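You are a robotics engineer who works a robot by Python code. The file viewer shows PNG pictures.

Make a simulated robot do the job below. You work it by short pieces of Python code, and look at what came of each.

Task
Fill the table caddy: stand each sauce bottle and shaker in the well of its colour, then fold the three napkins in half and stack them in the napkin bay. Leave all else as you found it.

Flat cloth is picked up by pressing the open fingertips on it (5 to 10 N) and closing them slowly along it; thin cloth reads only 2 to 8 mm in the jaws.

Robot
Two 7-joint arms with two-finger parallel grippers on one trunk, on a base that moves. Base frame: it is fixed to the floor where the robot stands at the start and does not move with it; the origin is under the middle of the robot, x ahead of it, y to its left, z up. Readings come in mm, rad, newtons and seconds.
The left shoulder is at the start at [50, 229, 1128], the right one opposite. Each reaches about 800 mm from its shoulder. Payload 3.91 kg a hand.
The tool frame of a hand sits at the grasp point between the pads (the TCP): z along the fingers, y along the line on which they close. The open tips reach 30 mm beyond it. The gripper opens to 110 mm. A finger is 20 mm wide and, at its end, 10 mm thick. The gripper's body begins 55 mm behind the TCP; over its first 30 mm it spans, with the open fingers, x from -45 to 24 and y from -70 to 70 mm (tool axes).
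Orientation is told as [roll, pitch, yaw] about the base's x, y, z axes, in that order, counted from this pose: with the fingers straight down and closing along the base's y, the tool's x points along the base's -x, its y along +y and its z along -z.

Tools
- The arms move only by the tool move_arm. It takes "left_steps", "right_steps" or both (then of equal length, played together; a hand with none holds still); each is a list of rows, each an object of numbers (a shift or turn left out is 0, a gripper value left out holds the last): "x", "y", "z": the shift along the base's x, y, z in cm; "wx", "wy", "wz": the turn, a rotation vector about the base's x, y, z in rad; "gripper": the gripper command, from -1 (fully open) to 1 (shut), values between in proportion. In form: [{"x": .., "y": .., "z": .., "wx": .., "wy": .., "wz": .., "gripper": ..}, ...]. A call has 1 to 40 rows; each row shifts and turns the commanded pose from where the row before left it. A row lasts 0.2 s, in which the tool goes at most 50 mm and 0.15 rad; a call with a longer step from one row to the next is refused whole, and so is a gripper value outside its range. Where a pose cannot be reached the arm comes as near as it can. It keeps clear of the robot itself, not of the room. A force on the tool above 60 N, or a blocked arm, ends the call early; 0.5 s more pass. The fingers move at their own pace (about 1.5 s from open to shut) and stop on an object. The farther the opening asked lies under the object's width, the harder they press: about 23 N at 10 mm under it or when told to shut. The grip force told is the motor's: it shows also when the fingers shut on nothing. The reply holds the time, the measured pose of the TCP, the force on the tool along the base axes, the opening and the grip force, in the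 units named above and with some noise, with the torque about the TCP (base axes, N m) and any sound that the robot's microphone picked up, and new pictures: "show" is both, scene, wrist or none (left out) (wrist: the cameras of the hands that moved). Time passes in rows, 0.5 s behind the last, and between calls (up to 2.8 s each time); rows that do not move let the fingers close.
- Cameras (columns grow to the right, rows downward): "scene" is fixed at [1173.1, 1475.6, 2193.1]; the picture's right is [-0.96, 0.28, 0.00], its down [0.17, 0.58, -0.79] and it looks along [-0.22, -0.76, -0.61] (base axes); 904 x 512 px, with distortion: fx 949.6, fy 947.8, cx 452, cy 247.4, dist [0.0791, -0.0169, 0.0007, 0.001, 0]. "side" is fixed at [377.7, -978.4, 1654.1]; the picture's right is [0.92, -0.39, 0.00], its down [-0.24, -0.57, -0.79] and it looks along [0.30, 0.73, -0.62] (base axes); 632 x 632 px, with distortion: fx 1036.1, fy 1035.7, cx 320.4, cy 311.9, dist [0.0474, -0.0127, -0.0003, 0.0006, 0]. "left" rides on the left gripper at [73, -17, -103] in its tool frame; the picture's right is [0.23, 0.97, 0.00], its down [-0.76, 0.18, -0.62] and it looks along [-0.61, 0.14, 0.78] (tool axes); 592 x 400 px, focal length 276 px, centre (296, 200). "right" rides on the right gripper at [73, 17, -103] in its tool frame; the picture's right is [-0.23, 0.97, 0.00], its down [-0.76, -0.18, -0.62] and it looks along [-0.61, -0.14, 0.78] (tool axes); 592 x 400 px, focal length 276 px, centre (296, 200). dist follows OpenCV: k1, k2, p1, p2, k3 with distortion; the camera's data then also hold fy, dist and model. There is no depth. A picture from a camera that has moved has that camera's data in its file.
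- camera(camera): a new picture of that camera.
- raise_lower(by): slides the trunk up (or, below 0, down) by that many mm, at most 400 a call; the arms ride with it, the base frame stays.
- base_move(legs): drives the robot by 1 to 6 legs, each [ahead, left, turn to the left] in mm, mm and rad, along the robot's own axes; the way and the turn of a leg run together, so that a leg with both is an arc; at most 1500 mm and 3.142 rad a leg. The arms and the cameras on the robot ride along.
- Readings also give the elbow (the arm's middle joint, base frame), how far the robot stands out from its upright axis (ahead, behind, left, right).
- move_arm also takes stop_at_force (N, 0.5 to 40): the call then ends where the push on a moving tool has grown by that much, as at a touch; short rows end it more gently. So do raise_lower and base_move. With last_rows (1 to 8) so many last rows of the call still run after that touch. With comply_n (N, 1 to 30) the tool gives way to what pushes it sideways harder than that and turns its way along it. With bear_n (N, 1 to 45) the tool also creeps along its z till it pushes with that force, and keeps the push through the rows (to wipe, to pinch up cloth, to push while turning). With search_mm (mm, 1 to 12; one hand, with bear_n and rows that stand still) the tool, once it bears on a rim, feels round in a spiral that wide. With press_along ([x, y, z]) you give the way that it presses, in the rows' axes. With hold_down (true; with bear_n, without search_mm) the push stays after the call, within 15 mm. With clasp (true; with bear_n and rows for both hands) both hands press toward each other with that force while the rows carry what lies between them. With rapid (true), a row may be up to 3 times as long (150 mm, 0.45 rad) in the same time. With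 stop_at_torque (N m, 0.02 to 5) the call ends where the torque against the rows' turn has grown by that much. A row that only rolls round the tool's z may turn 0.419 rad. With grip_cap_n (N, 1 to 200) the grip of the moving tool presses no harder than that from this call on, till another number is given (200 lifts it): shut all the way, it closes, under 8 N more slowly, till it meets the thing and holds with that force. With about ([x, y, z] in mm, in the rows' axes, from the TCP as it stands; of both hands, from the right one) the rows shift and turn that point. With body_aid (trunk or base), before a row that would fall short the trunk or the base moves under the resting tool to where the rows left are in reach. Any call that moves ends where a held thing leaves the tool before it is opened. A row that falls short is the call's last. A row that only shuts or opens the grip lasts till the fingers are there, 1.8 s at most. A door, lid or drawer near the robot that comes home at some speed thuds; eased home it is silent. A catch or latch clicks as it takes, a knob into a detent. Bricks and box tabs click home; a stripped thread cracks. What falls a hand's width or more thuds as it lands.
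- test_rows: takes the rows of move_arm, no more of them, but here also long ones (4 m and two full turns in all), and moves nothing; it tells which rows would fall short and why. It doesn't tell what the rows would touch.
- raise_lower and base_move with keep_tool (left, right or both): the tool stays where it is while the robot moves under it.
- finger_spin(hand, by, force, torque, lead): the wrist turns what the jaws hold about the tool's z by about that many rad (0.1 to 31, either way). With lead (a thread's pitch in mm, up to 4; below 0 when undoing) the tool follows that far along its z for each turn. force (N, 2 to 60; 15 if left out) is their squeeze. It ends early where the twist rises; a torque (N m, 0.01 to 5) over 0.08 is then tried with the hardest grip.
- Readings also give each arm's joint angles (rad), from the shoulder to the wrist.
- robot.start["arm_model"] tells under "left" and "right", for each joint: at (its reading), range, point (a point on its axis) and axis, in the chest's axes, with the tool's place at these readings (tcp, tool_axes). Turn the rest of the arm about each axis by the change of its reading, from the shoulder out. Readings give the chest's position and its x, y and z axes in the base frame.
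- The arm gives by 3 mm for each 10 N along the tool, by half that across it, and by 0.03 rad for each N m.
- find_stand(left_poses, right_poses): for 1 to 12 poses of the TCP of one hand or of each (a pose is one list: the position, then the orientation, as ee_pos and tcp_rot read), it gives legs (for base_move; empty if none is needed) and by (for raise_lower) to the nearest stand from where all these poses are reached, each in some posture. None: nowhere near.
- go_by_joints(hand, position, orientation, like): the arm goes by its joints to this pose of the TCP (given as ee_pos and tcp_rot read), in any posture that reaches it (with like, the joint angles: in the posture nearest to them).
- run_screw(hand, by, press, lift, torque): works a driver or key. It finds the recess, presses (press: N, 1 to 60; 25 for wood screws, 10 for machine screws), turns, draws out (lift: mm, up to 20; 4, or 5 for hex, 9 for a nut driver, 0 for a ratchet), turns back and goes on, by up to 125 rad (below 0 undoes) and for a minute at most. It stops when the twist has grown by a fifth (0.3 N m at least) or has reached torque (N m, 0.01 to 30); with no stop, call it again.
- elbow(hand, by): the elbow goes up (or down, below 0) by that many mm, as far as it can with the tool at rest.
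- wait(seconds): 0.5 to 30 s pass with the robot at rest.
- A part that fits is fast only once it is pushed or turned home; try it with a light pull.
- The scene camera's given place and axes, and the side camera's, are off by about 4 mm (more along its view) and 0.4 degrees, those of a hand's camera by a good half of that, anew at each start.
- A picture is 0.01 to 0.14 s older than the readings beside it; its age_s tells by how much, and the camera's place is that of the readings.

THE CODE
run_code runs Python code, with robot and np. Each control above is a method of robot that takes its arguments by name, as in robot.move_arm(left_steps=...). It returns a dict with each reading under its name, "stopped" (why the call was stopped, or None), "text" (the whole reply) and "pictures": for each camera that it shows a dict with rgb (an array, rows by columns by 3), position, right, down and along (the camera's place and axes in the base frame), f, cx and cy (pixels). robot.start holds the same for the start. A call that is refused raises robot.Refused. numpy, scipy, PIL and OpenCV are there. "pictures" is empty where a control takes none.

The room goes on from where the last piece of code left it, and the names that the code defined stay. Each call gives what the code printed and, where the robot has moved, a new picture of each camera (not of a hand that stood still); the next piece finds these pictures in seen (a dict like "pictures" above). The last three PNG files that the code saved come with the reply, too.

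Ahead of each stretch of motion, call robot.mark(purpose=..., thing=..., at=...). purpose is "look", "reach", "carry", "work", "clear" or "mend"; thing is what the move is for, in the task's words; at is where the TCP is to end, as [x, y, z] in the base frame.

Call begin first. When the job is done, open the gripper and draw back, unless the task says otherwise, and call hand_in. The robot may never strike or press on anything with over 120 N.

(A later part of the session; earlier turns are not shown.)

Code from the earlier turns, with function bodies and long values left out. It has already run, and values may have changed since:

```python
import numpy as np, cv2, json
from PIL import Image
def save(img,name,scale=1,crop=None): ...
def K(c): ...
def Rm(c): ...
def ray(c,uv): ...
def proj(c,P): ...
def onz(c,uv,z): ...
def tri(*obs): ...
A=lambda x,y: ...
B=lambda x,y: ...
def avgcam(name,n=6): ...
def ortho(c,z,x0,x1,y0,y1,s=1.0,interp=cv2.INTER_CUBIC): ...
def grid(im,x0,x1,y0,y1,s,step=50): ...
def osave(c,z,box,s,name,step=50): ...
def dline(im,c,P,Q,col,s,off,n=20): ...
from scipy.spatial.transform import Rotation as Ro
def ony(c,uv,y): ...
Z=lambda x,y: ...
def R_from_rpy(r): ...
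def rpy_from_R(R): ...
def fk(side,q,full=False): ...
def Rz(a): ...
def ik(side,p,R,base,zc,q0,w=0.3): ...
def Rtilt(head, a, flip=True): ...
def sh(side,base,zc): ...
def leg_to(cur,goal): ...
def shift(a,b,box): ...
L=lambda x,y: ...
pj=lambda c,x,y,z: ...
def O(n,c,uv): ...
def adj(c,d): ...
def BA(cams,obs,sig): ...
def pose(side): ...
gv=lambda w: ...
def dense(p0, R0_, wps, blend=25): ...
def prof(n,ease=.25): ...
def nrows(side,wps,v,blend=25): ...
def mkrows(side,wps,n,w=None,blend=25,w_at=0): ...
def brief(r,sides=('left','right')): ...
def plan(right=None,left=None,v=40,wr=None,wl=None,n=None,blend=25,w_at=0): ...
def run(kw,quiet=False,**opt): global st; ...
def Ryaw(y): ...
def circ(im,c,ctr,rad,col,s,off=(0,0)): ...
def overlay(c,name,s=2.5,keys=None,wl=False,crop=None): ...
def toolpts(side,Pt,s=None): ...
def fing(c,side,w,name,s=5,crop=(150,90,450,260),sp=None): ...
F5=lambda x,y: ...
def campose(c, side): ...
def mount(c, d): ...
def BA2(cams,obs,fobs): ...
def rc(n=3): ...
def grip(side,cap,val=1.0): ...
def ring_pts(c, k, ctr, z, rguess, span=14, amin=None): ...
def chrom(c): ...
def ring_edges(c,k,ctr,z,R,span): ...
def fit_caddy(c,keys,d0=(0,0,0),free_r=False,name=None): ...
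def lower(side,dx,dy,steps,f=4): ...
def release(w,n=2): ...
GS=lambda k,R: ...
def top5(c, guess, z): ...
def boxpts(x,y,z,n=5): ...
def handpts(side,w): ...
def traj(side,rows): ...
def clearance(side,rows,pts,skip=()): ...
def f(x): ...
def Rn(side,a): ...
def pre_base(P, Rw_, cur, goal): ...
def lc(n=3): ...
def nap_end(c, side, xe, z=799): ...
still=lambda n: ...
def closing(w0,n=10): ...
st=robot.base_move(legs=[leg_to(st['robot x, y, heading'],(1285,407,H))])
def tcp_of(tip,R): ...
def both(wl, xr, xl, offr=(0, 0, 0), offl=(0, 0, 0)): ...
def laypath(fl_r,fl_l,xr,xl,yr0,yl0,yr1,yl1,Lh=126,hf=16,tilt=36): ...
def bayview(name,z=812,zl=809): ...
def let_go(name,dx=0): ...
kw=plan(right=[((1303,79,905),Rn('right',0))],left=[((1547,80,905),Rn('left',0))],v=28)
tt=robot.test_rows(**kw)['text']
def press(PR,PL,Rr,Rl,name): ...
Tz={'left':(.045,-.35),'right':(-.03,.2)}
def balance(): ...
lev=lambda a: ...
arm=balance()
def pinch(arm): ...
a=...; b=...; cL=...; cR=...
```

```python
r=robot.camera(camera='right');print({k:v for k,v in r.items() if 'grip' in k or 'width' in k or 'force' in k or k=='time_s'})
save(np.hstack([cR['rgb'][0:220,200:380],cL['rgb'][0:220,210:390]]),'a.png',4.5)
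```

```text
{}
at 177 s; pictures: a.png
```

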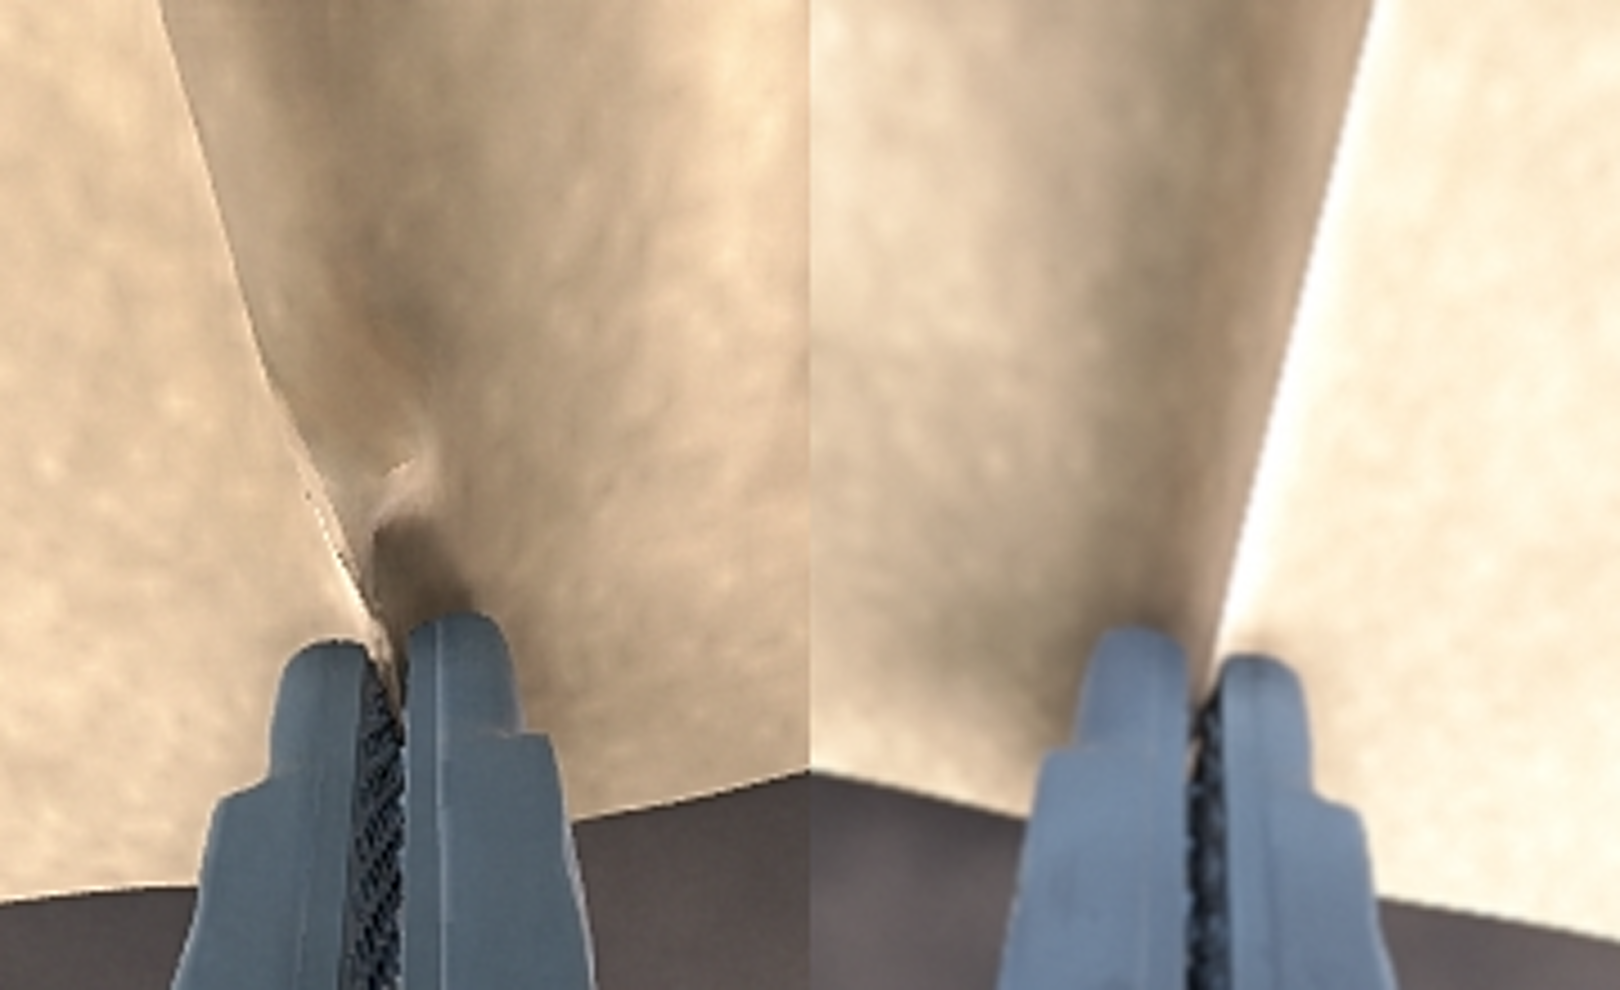

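```python
def lift_and_carry(name,xr,xl,via,n):
    pr,Rr=pose('right');pl,Rl=pose('left')
    W=both(via+[(0,-150,980,25,50),(0,-287,955,36,0)],xr,xl,(0,-1,2),(0,4,0))
    W['right'].insert(0,(pr+[0,0,178],Rn('right',0),30));W['left'].insert(0,(pl+[0,0,176],Rn('left',0),30))
    kw=plan(**W,n=n,wr=0,wl=0)
    sep=[np.linalg.norm(a[0]-b[0]) for a,b in zip(traj('right',kw['right_steps']),traj('left',kw['left_steps']))];print('sep',min(sep),max(sep))
    print([tuple((p+30*R[:,2]).round()) for p,R in traj('right',kw['right_steps'])[::3]])
    cl_=clearance('right',kw['right_steps'],handpts('right',2));tt=robot.test_rows(**kw)['text'];print(cl_,tt)
    assert 'every row' in tt and min(v[0] for v in cl_.values())>25
    robot.mark(purpose='carry',thing=name,at=[float(xr),-140,855])
    run(kw)
np.set_printoptions(legacy='1.25')
lift_and_carry('white napkin',1301.5,1545,[],28)
cR=rc();cL=lc();bayview('a.png',826,824)
```

```text
sep 243.5595409750971 244.0433169847567
[(1304.0, 70.0, 798.0), (1304.0, 70.0, 823.0), (1304.0, 71.0, 877.0), (1304.0, 71.0, 946.0), (1303.0, 31.0, 977.0), (1303.0, -42.0, 979.0), (1302.0, -114.0, 980.0), (1302.0, -185.0, 975.0), (1302.0, -248.0, 964.0), (1302.0, -283.0, 958.0)]
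{'ketchup': (54, 28), 'relish': (204, 28), 'mustard': (123, 28), 'pepper': (129, 28), 'salt': (97, 28), 'herbs': (237, 28), 'paprika': (180, 28)} every row is in reach
t 183.2 stopped: None {"left joints allow a turn about the tool's z of": [2.094, -4.363], "right joints allow a turn about the tool's z of": [3.665, -2.443]}
  left [1545.2, -266.3, 976.9] [-0.63, -0.002, -0.002] F [-0.4, 0.1, 0.5] T [0.02, -0.04, 0.0] w 2.2 g 3.8 q [1.557, 0.71, -1.543, 1.281, -1.96, 1.068, -0.904] el [1691.0, 109.1, 1126.0]
  right [1300.6, -270.4, 977.3] [0.619, -0.009, 3.138] F [-1.8, -0.1, -0.2] T [-0.02, -0.24, 0.15] w 2.2 g 3.7 q [1.691, -0.089, -1.845, 0.791, -1.805, 1.08, -0.569] el [1092.8, 54.0, 1160.0]
at 184 s; pictures: scene, right, left, side, a.png
```

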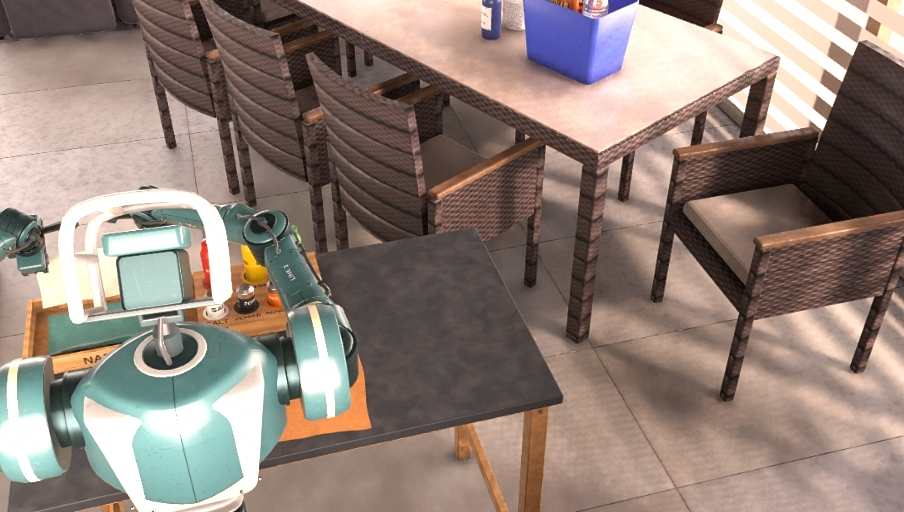

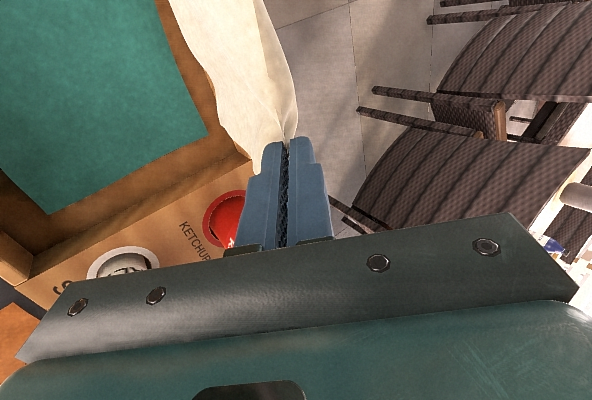

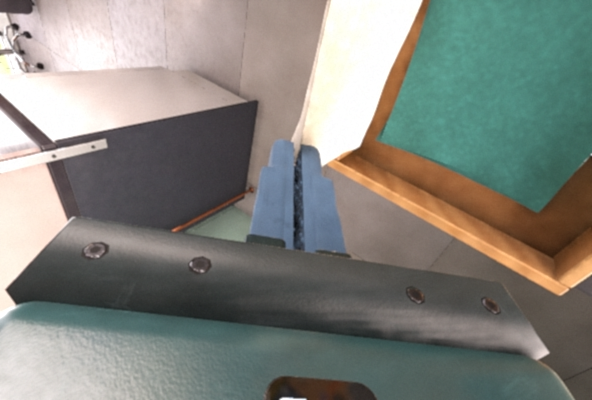

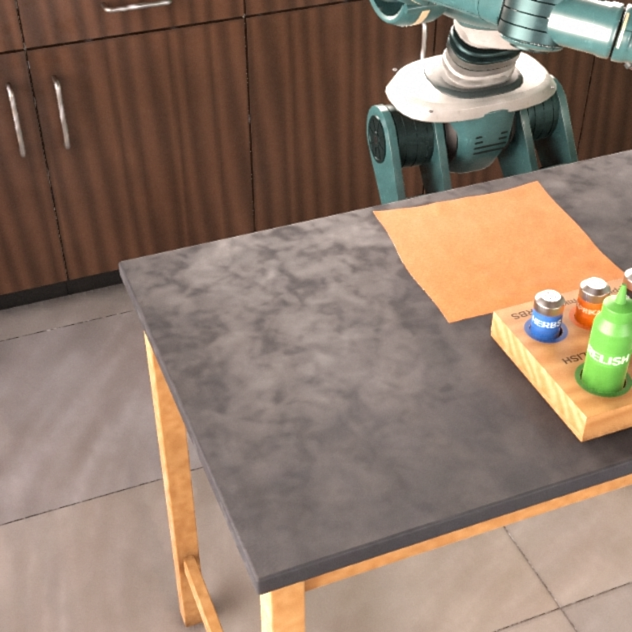

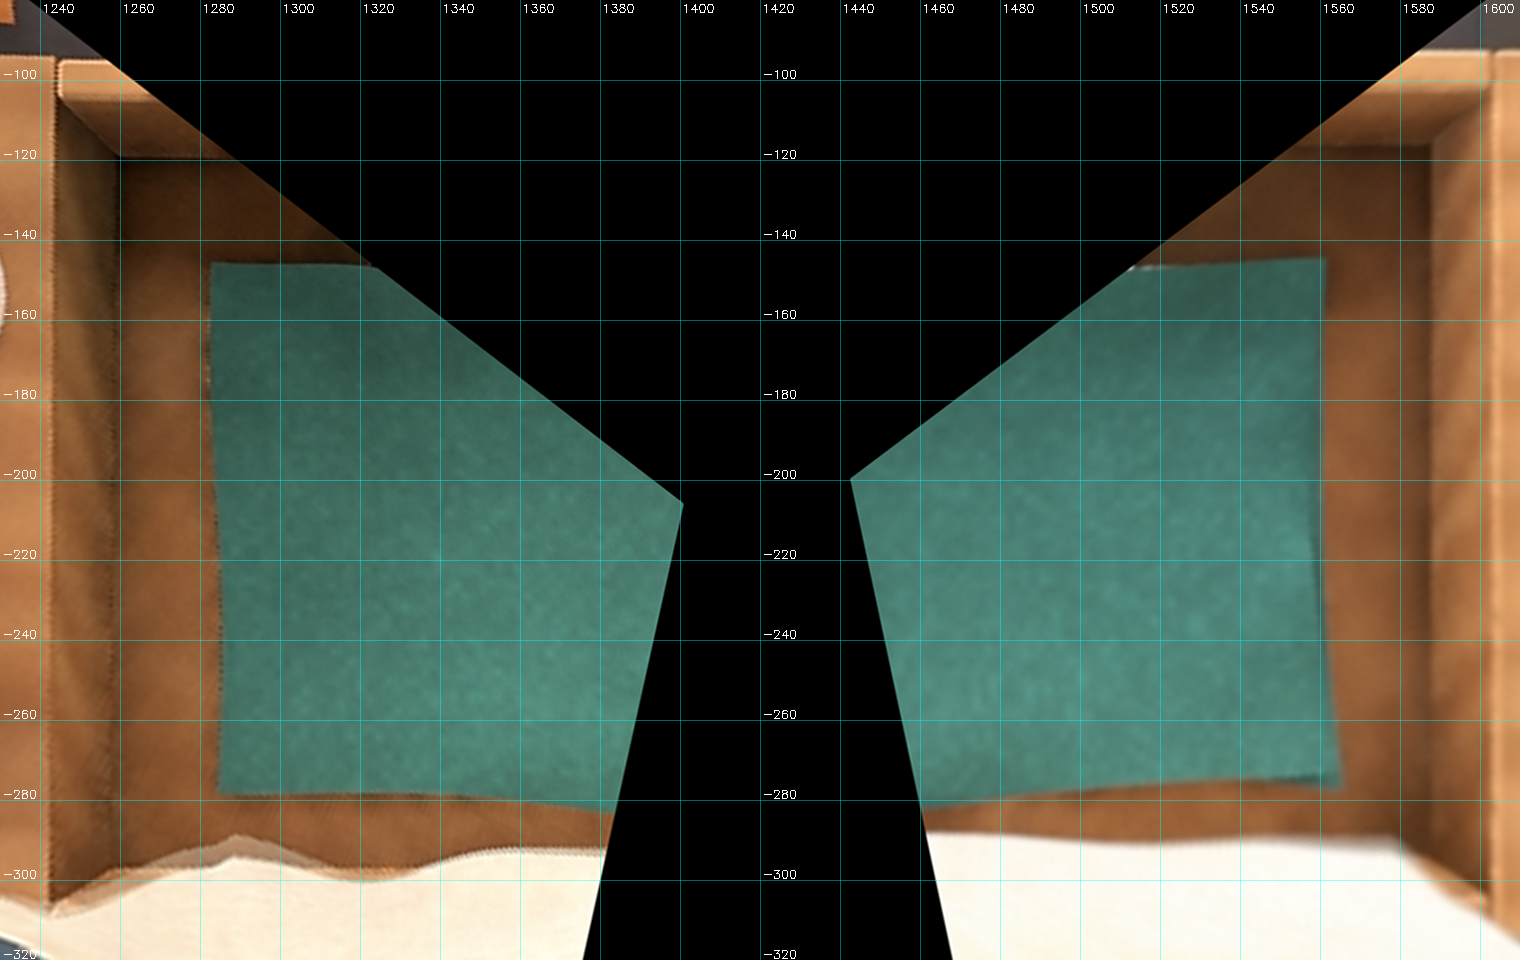

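```python
W=laypath(813,811,1301.5,1545,-286,-283,-159,-157,hf=17)
kw=plan(**W,n=21);assert 'every row' in robot.test_rows(**kw)['text']
run(kw)
cR=rc();cL=lc();bayview('a.png',812,812);save(avgcam('scene',3)['rgb'],'b.png',5,(0,250,260,400))
```

```text
t 188.9 stopped: None {"left joints allow a turn about the tool's z of": [2.967, -4.363], "right joints allow a turn about the tool's z of": [3.491, -3.316]}
  left [1545.2, -139.0, 852.2] [-0.628, 0.003, 0.0] F [-0.4, -0.3, 0.6] T [0.06, -0.05, 0.02] w 2.2 g 3.9 q [1.326, 0.993, -1.656, 1.82, -2.349, 0.963, -0.461] el [1752.8, 175.9, 1083.0]
  right [1302.1, -140.5, 853.9] [0.63, 0.002, -3.14] F [-1.5, 0.0, 0.0] T [0.0, -0.22, 0.13] w 2.2 g 4.5 q [1.632, 0.068, -2.047, 1.468, -2.162, 1.075, 0.12] el [1042.9, 49.0, 1138.9]
at 189 s; pictures: scene, right, left, side, a.png, b.png
```

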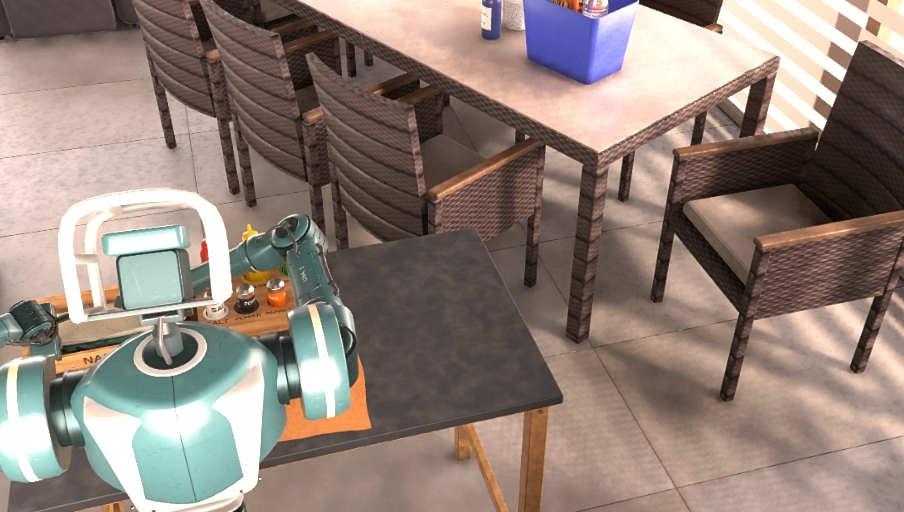

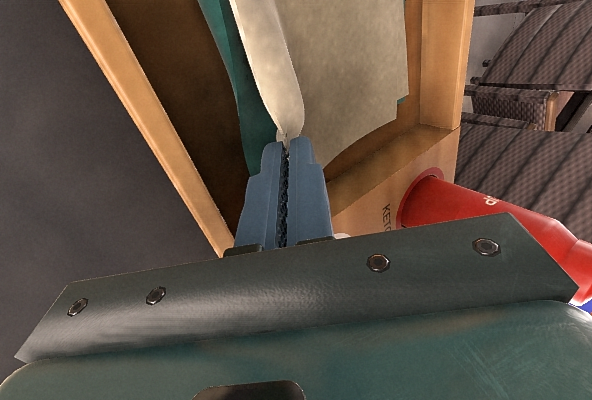

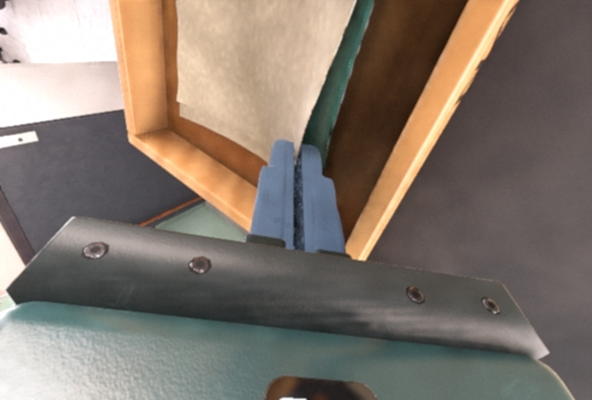

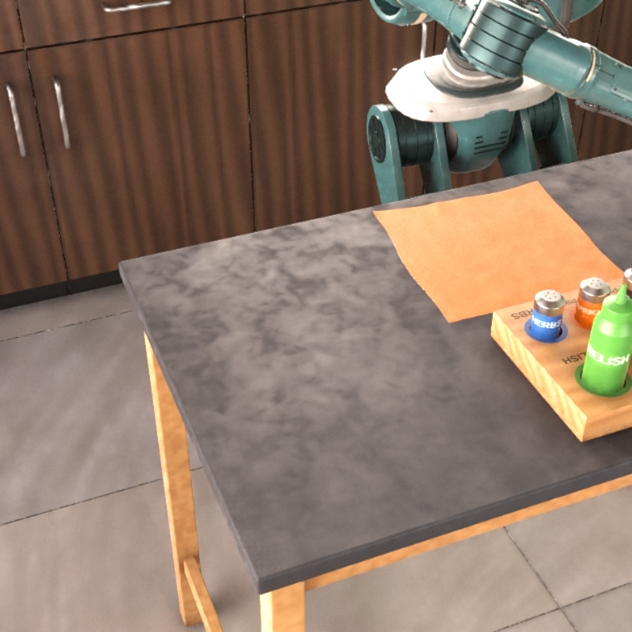

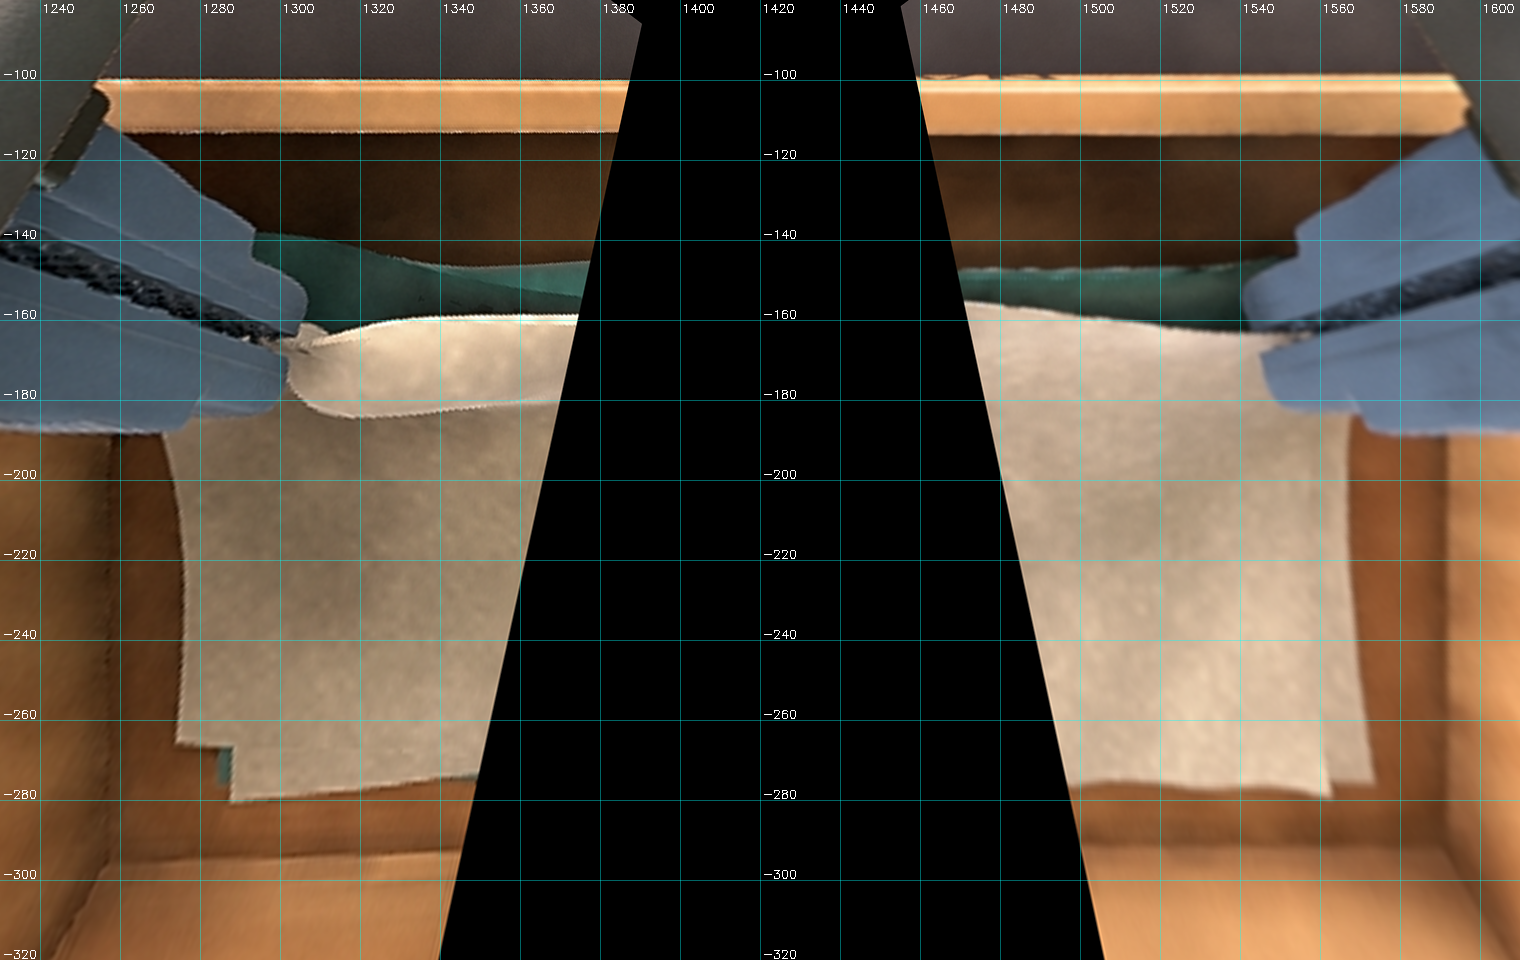

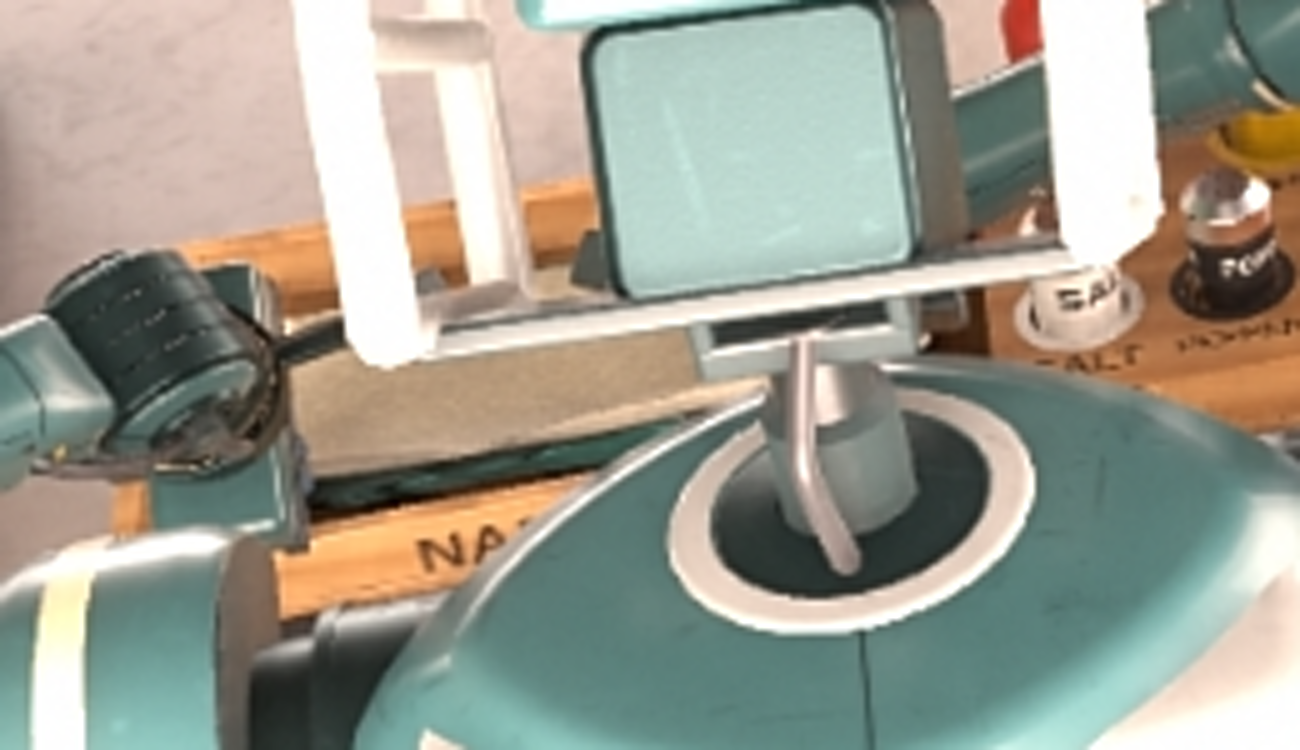

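```python
let_go('white napkin')
cR=rc();cL=lc();bayview('a.png',815,814);save(avgcam('scene',3)['rgb'],'b.png',5,(0,250,260,400))
save(np.hstack([cR['rgb'][0:150,250:470],cL['rgb'][0:150,130:350]]),'c.png',4)
```

```text
t 191.8 stopped: None {"left joints allow a turn about the tool's z of": [2.443, -3.665], "right joints allow a turn about the tool's z of": [3.665, -2.967]}
  left [1545.2, -80.1, 938.4] [-0.44, 0.0, -0.001] F [-0.1, -0.5, 0.3] T [0.05, -0.02, 0.0] w 50.4 g 0.0 q [1.52, 1.1, -1.58, 2.016, -1.979, 1.272, -0.586] el [1772.1, 198.1, 1123.1]
  right [1301.6, -81.4, 939.8] [0.44, -0.002, 3.14] F [-1.5, -0.1, -0.1] T [-0.01, -0.21, 0.09] w 50.4 g 0.0 q [1.805, 0.147, -1.895, 1.658, -1.817, 1.243, 0.012] el [1019.0, 57.0, 1197.1]
at 192 s; pictures: scene, right, left, side, a.png, b.png, c.png
```

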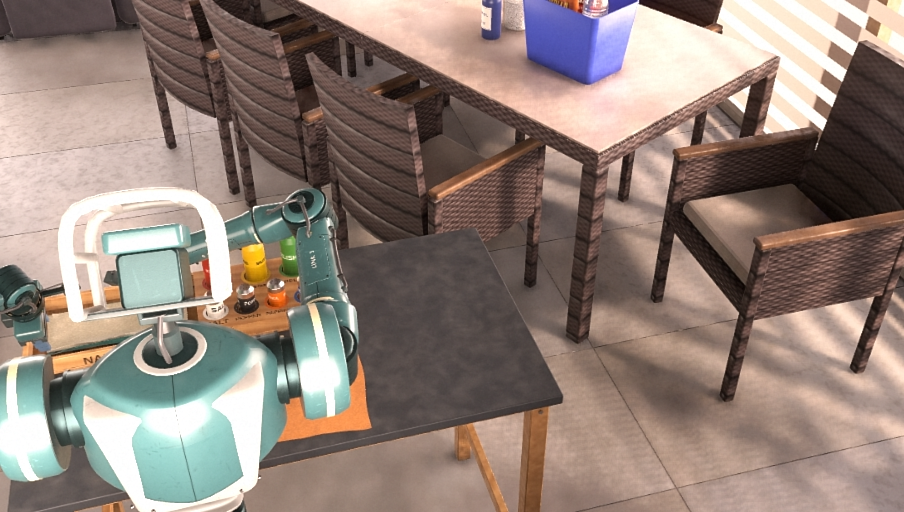

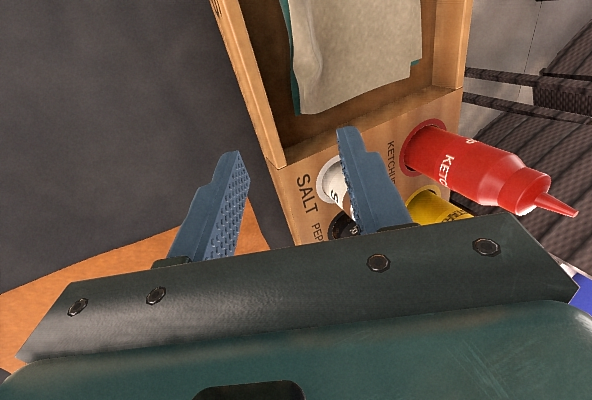

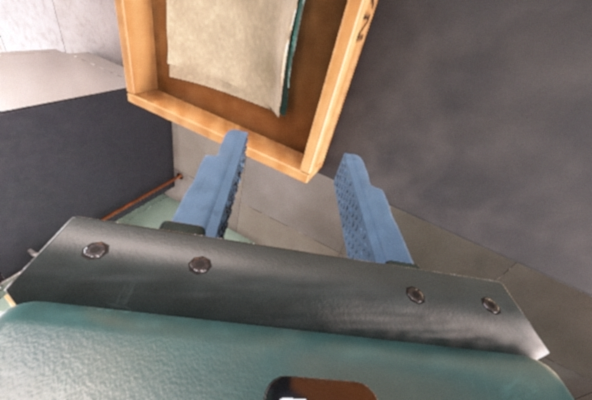

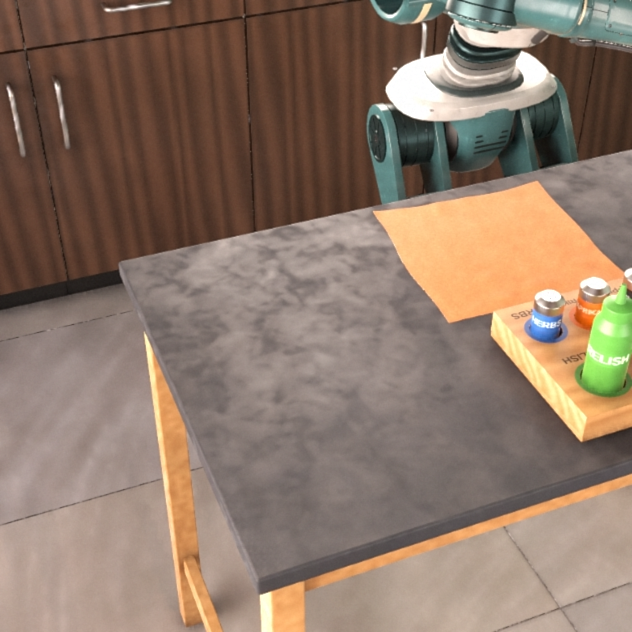

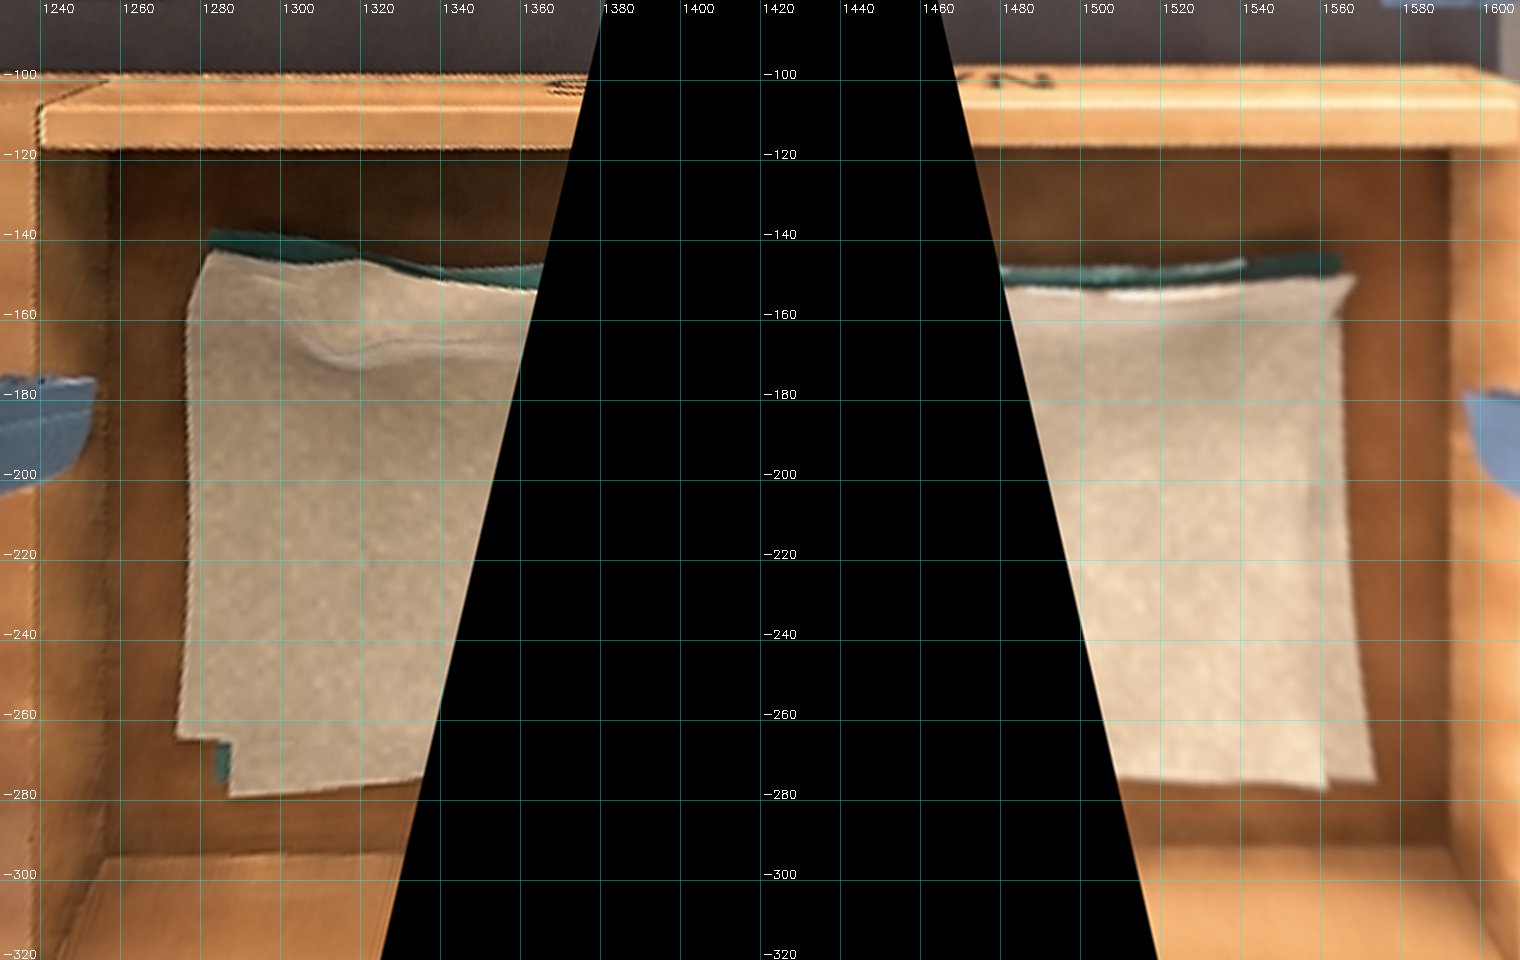

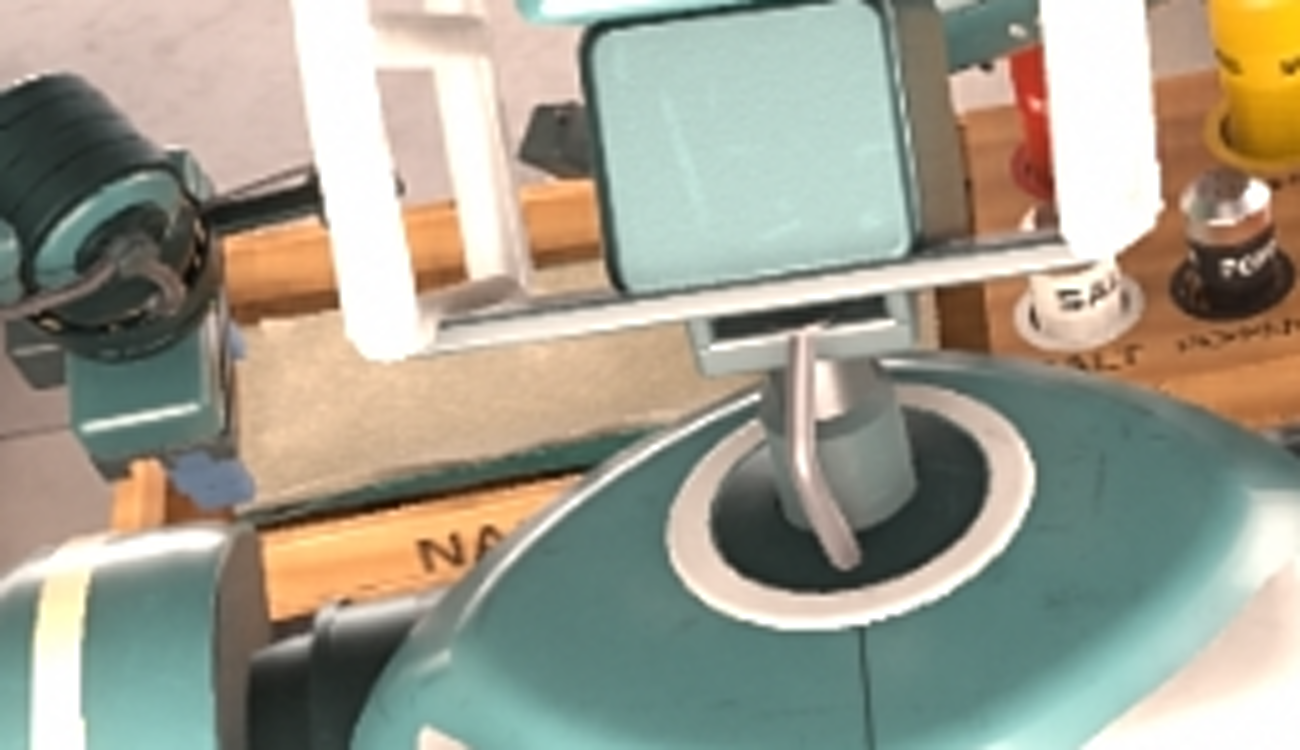

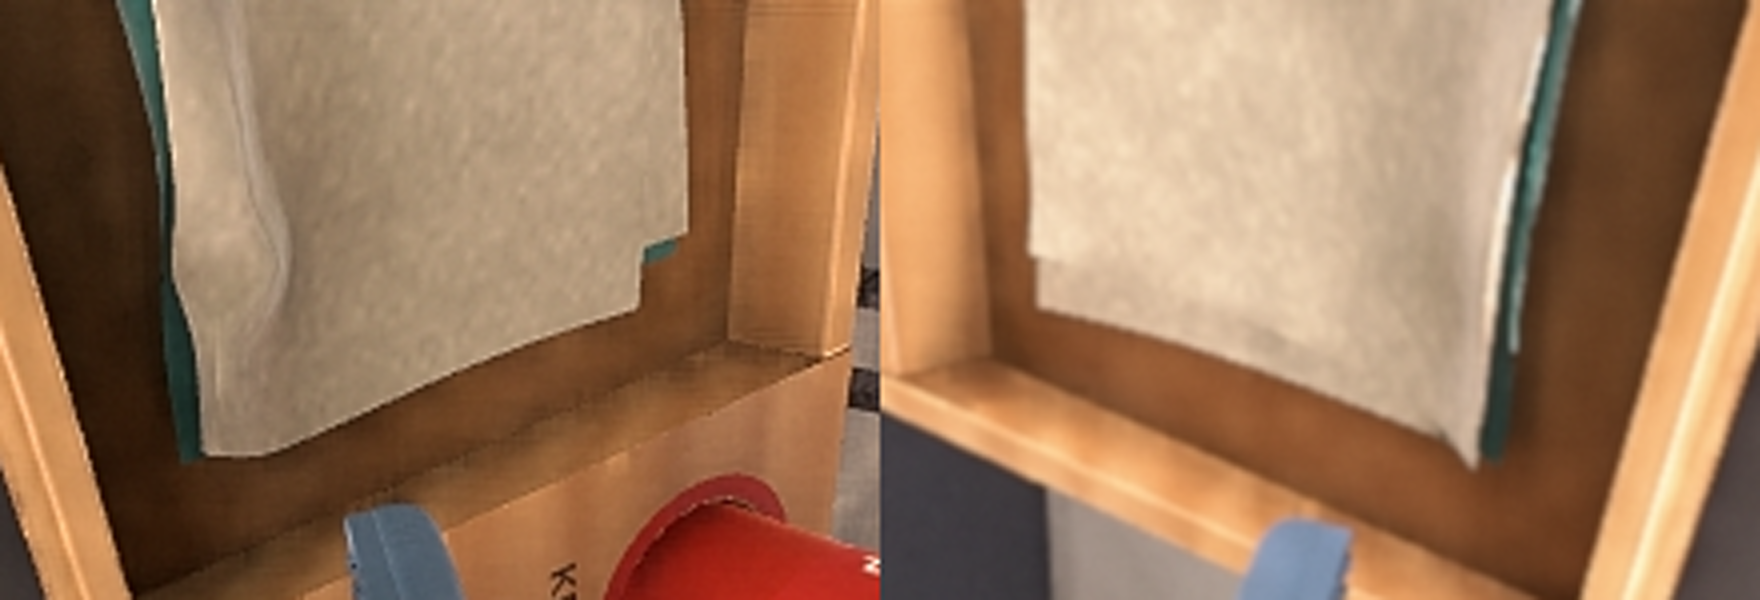

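```python
yw=-.063;RoR=Rz(yw)@Rn('right',0);RoL=Rz(yw)@Rn('left',0)
robot.mark(purpose='reach',thing='orange napkin',at=[970,90,829])
kw=plan(right=[((1230,20,930),Rn('right',.15),70),((970,90,905),RoR)],left=[((1473,12,930),Rn('left',.15),70),((1213,72,905),RoL)],v=34)
cl_=clearance('right',kw['right_steps'],handpts('right',50));tt=robot.test_rows(**kw)['text'];print(cl_,tt);assert 'every row' in tt and min(v[0] for v in cl_.values())>25
run(kw)
cR=rc();cL=lc()
a=grid(ortho(cR,799,920,1080,-100,260,3),920,1080,-100,260,3,20);b=grid(ortho(cL,799,1110,1280,-100,260,3),1110,1280,-100,260,3,20)
Image.fromarray(np.hstack([a,b])).save('a.png')
```

```text
{'ketchup': (130, 0), 'relish': (222, 8), 'mustard': (175, 0), 'pepper': (117, 3), 'salt': (68, 2), 'herbs': (156, 10), 'paprika': (147, 8)} every row is in reach
t 195.2 stopped: None {"left joints allow a turn about the tool's z of": [2.967, -2.967], "right joints allow a turn about the tool's z of": [3.491, -2.269]}
  left [1212.6, 72.1, 905.5] [0.002, 0.0, -0.061] F [0.0, -0.2, 0.3] T [0.03, 0.0, 0.01] w 50.4 g 0.1 q [1.477, 0.091, -1.592, 1.801, -1.667, 1.562, 0.084] el [1512.0, 48.0, 1100.0]
  right [969.3, 90.1, 905.3] [0.0, 0.002, 3.077] F [-0.3, 0.2, -0.3] T [-0.05, -0.02, 0.01] w 50.4 g 0.1 q [1.874, 1.381, -2.03, 2.311, -1.637, 1.412, -0.588] el [746.0, 286.0, 1143.0]
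at 195 s; pictures: scene, right, left, side, a.png
```

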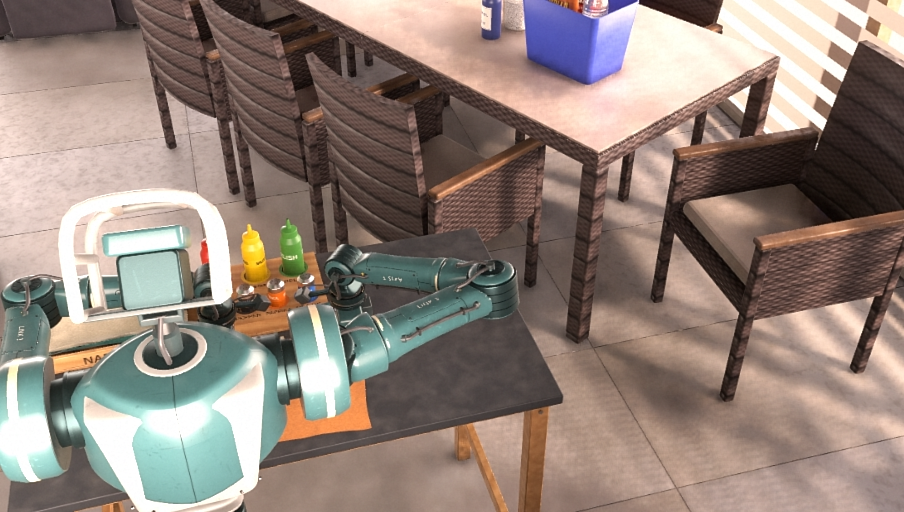

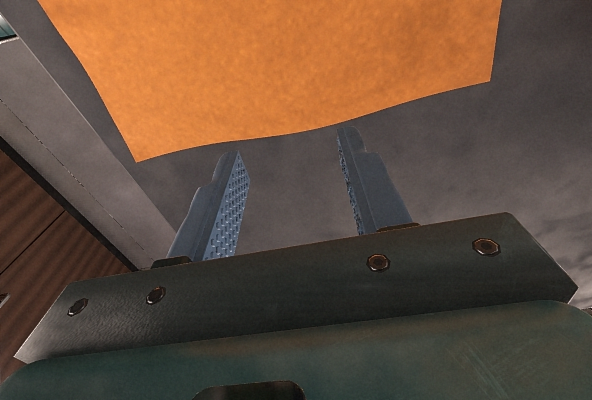

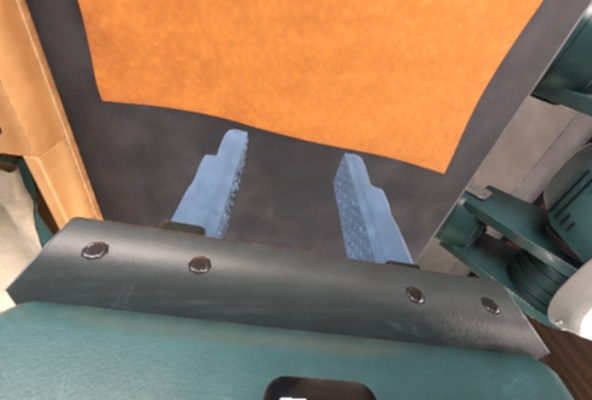

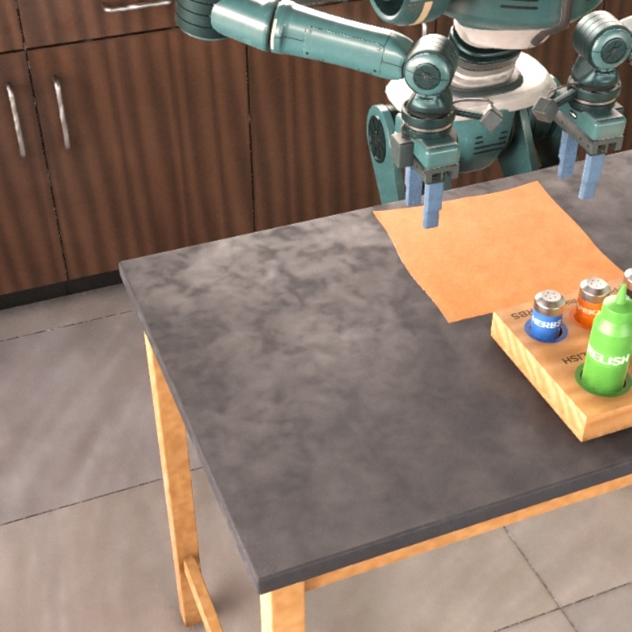

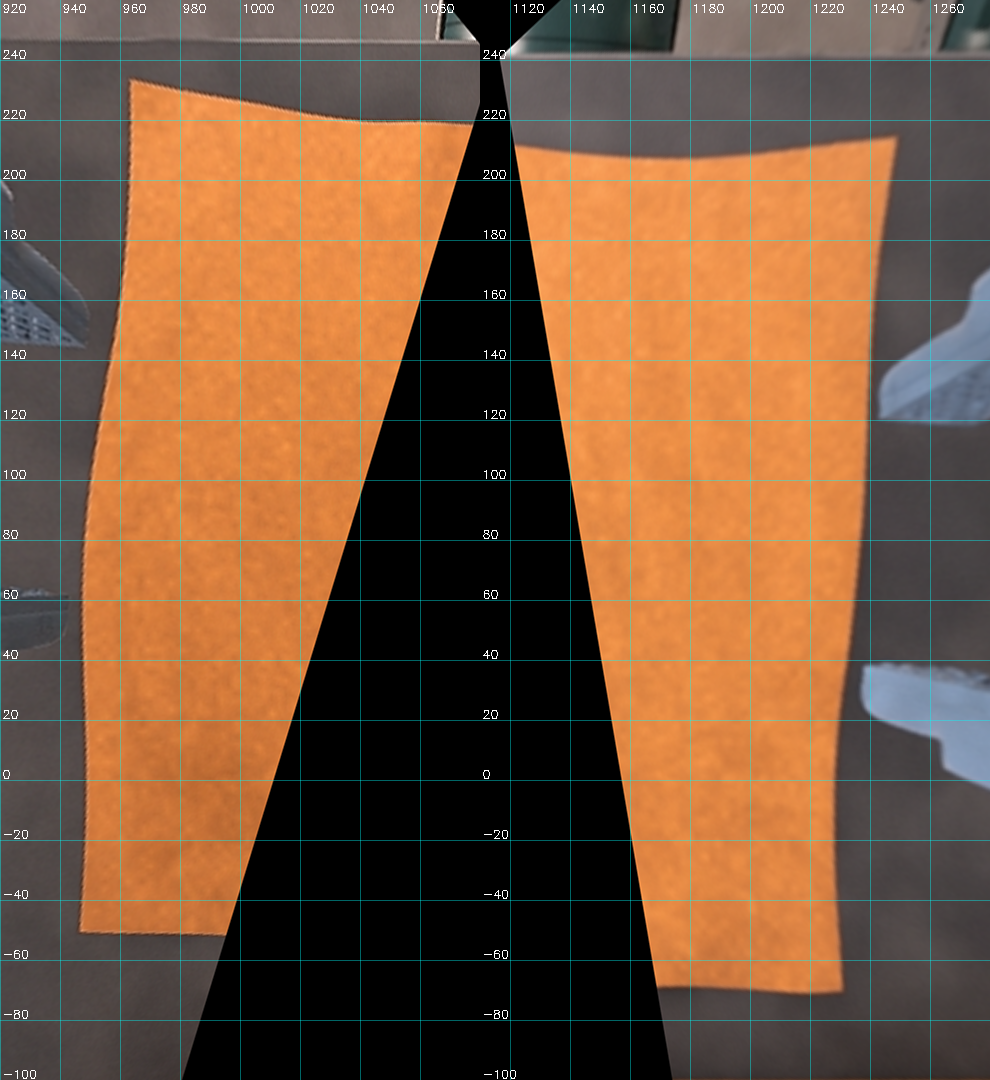

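```python
Rx=lambda a:Ro.from_rotvec([a,0,0]).as_matrix()
arm=press(np.array([971.5,88.6,837.]),np.array([1214,69.8,837.]),Rx(.005)@RoR,Rx(.001)@RoL,'orange napkin')
print(balance())
```

```text
t 197.9 stopped: None {'left_mean force': [0.37, -0.08, 3.34], 'right_mean force': [-0.63, 0.23, 2.18], "left joints allow a turn about the tool's z of": [2.967, -3.316], "right joints allow a turn about the tool's z of": [3.491, -2.443]}
  left [1214.5, 69.4, 829.9] [0.002, 0.0, -0.061] F [0.8, -0.2, 7.7] T [0.08, -0.1, 0.01] w 50.4 g 0.0 q [1.36, 0.089, -1.717, 1.737, -1.806, 1.447, 0.052] el [1512.1, 54.9, 1060.9]
  right [972.3, 88.5, 828.7] [-0.004, -0.003, 3.079] F [-2.0, 0.9, 8.1] T [0.08, 0.01, 0.01] w 50.4 g 0.1 q [1.73, 1.286, -2.176, 2.232, -1.822, 1.194, -0.532] el [754.0, 258.0, 1134.0]
load offset in y (mm) {'left': 6.756756756756757, 'right': 9.156626506024098}
{'left': 4.0, 'right': 11.0}
at 198 s; pictures: scene, right, left, side
```

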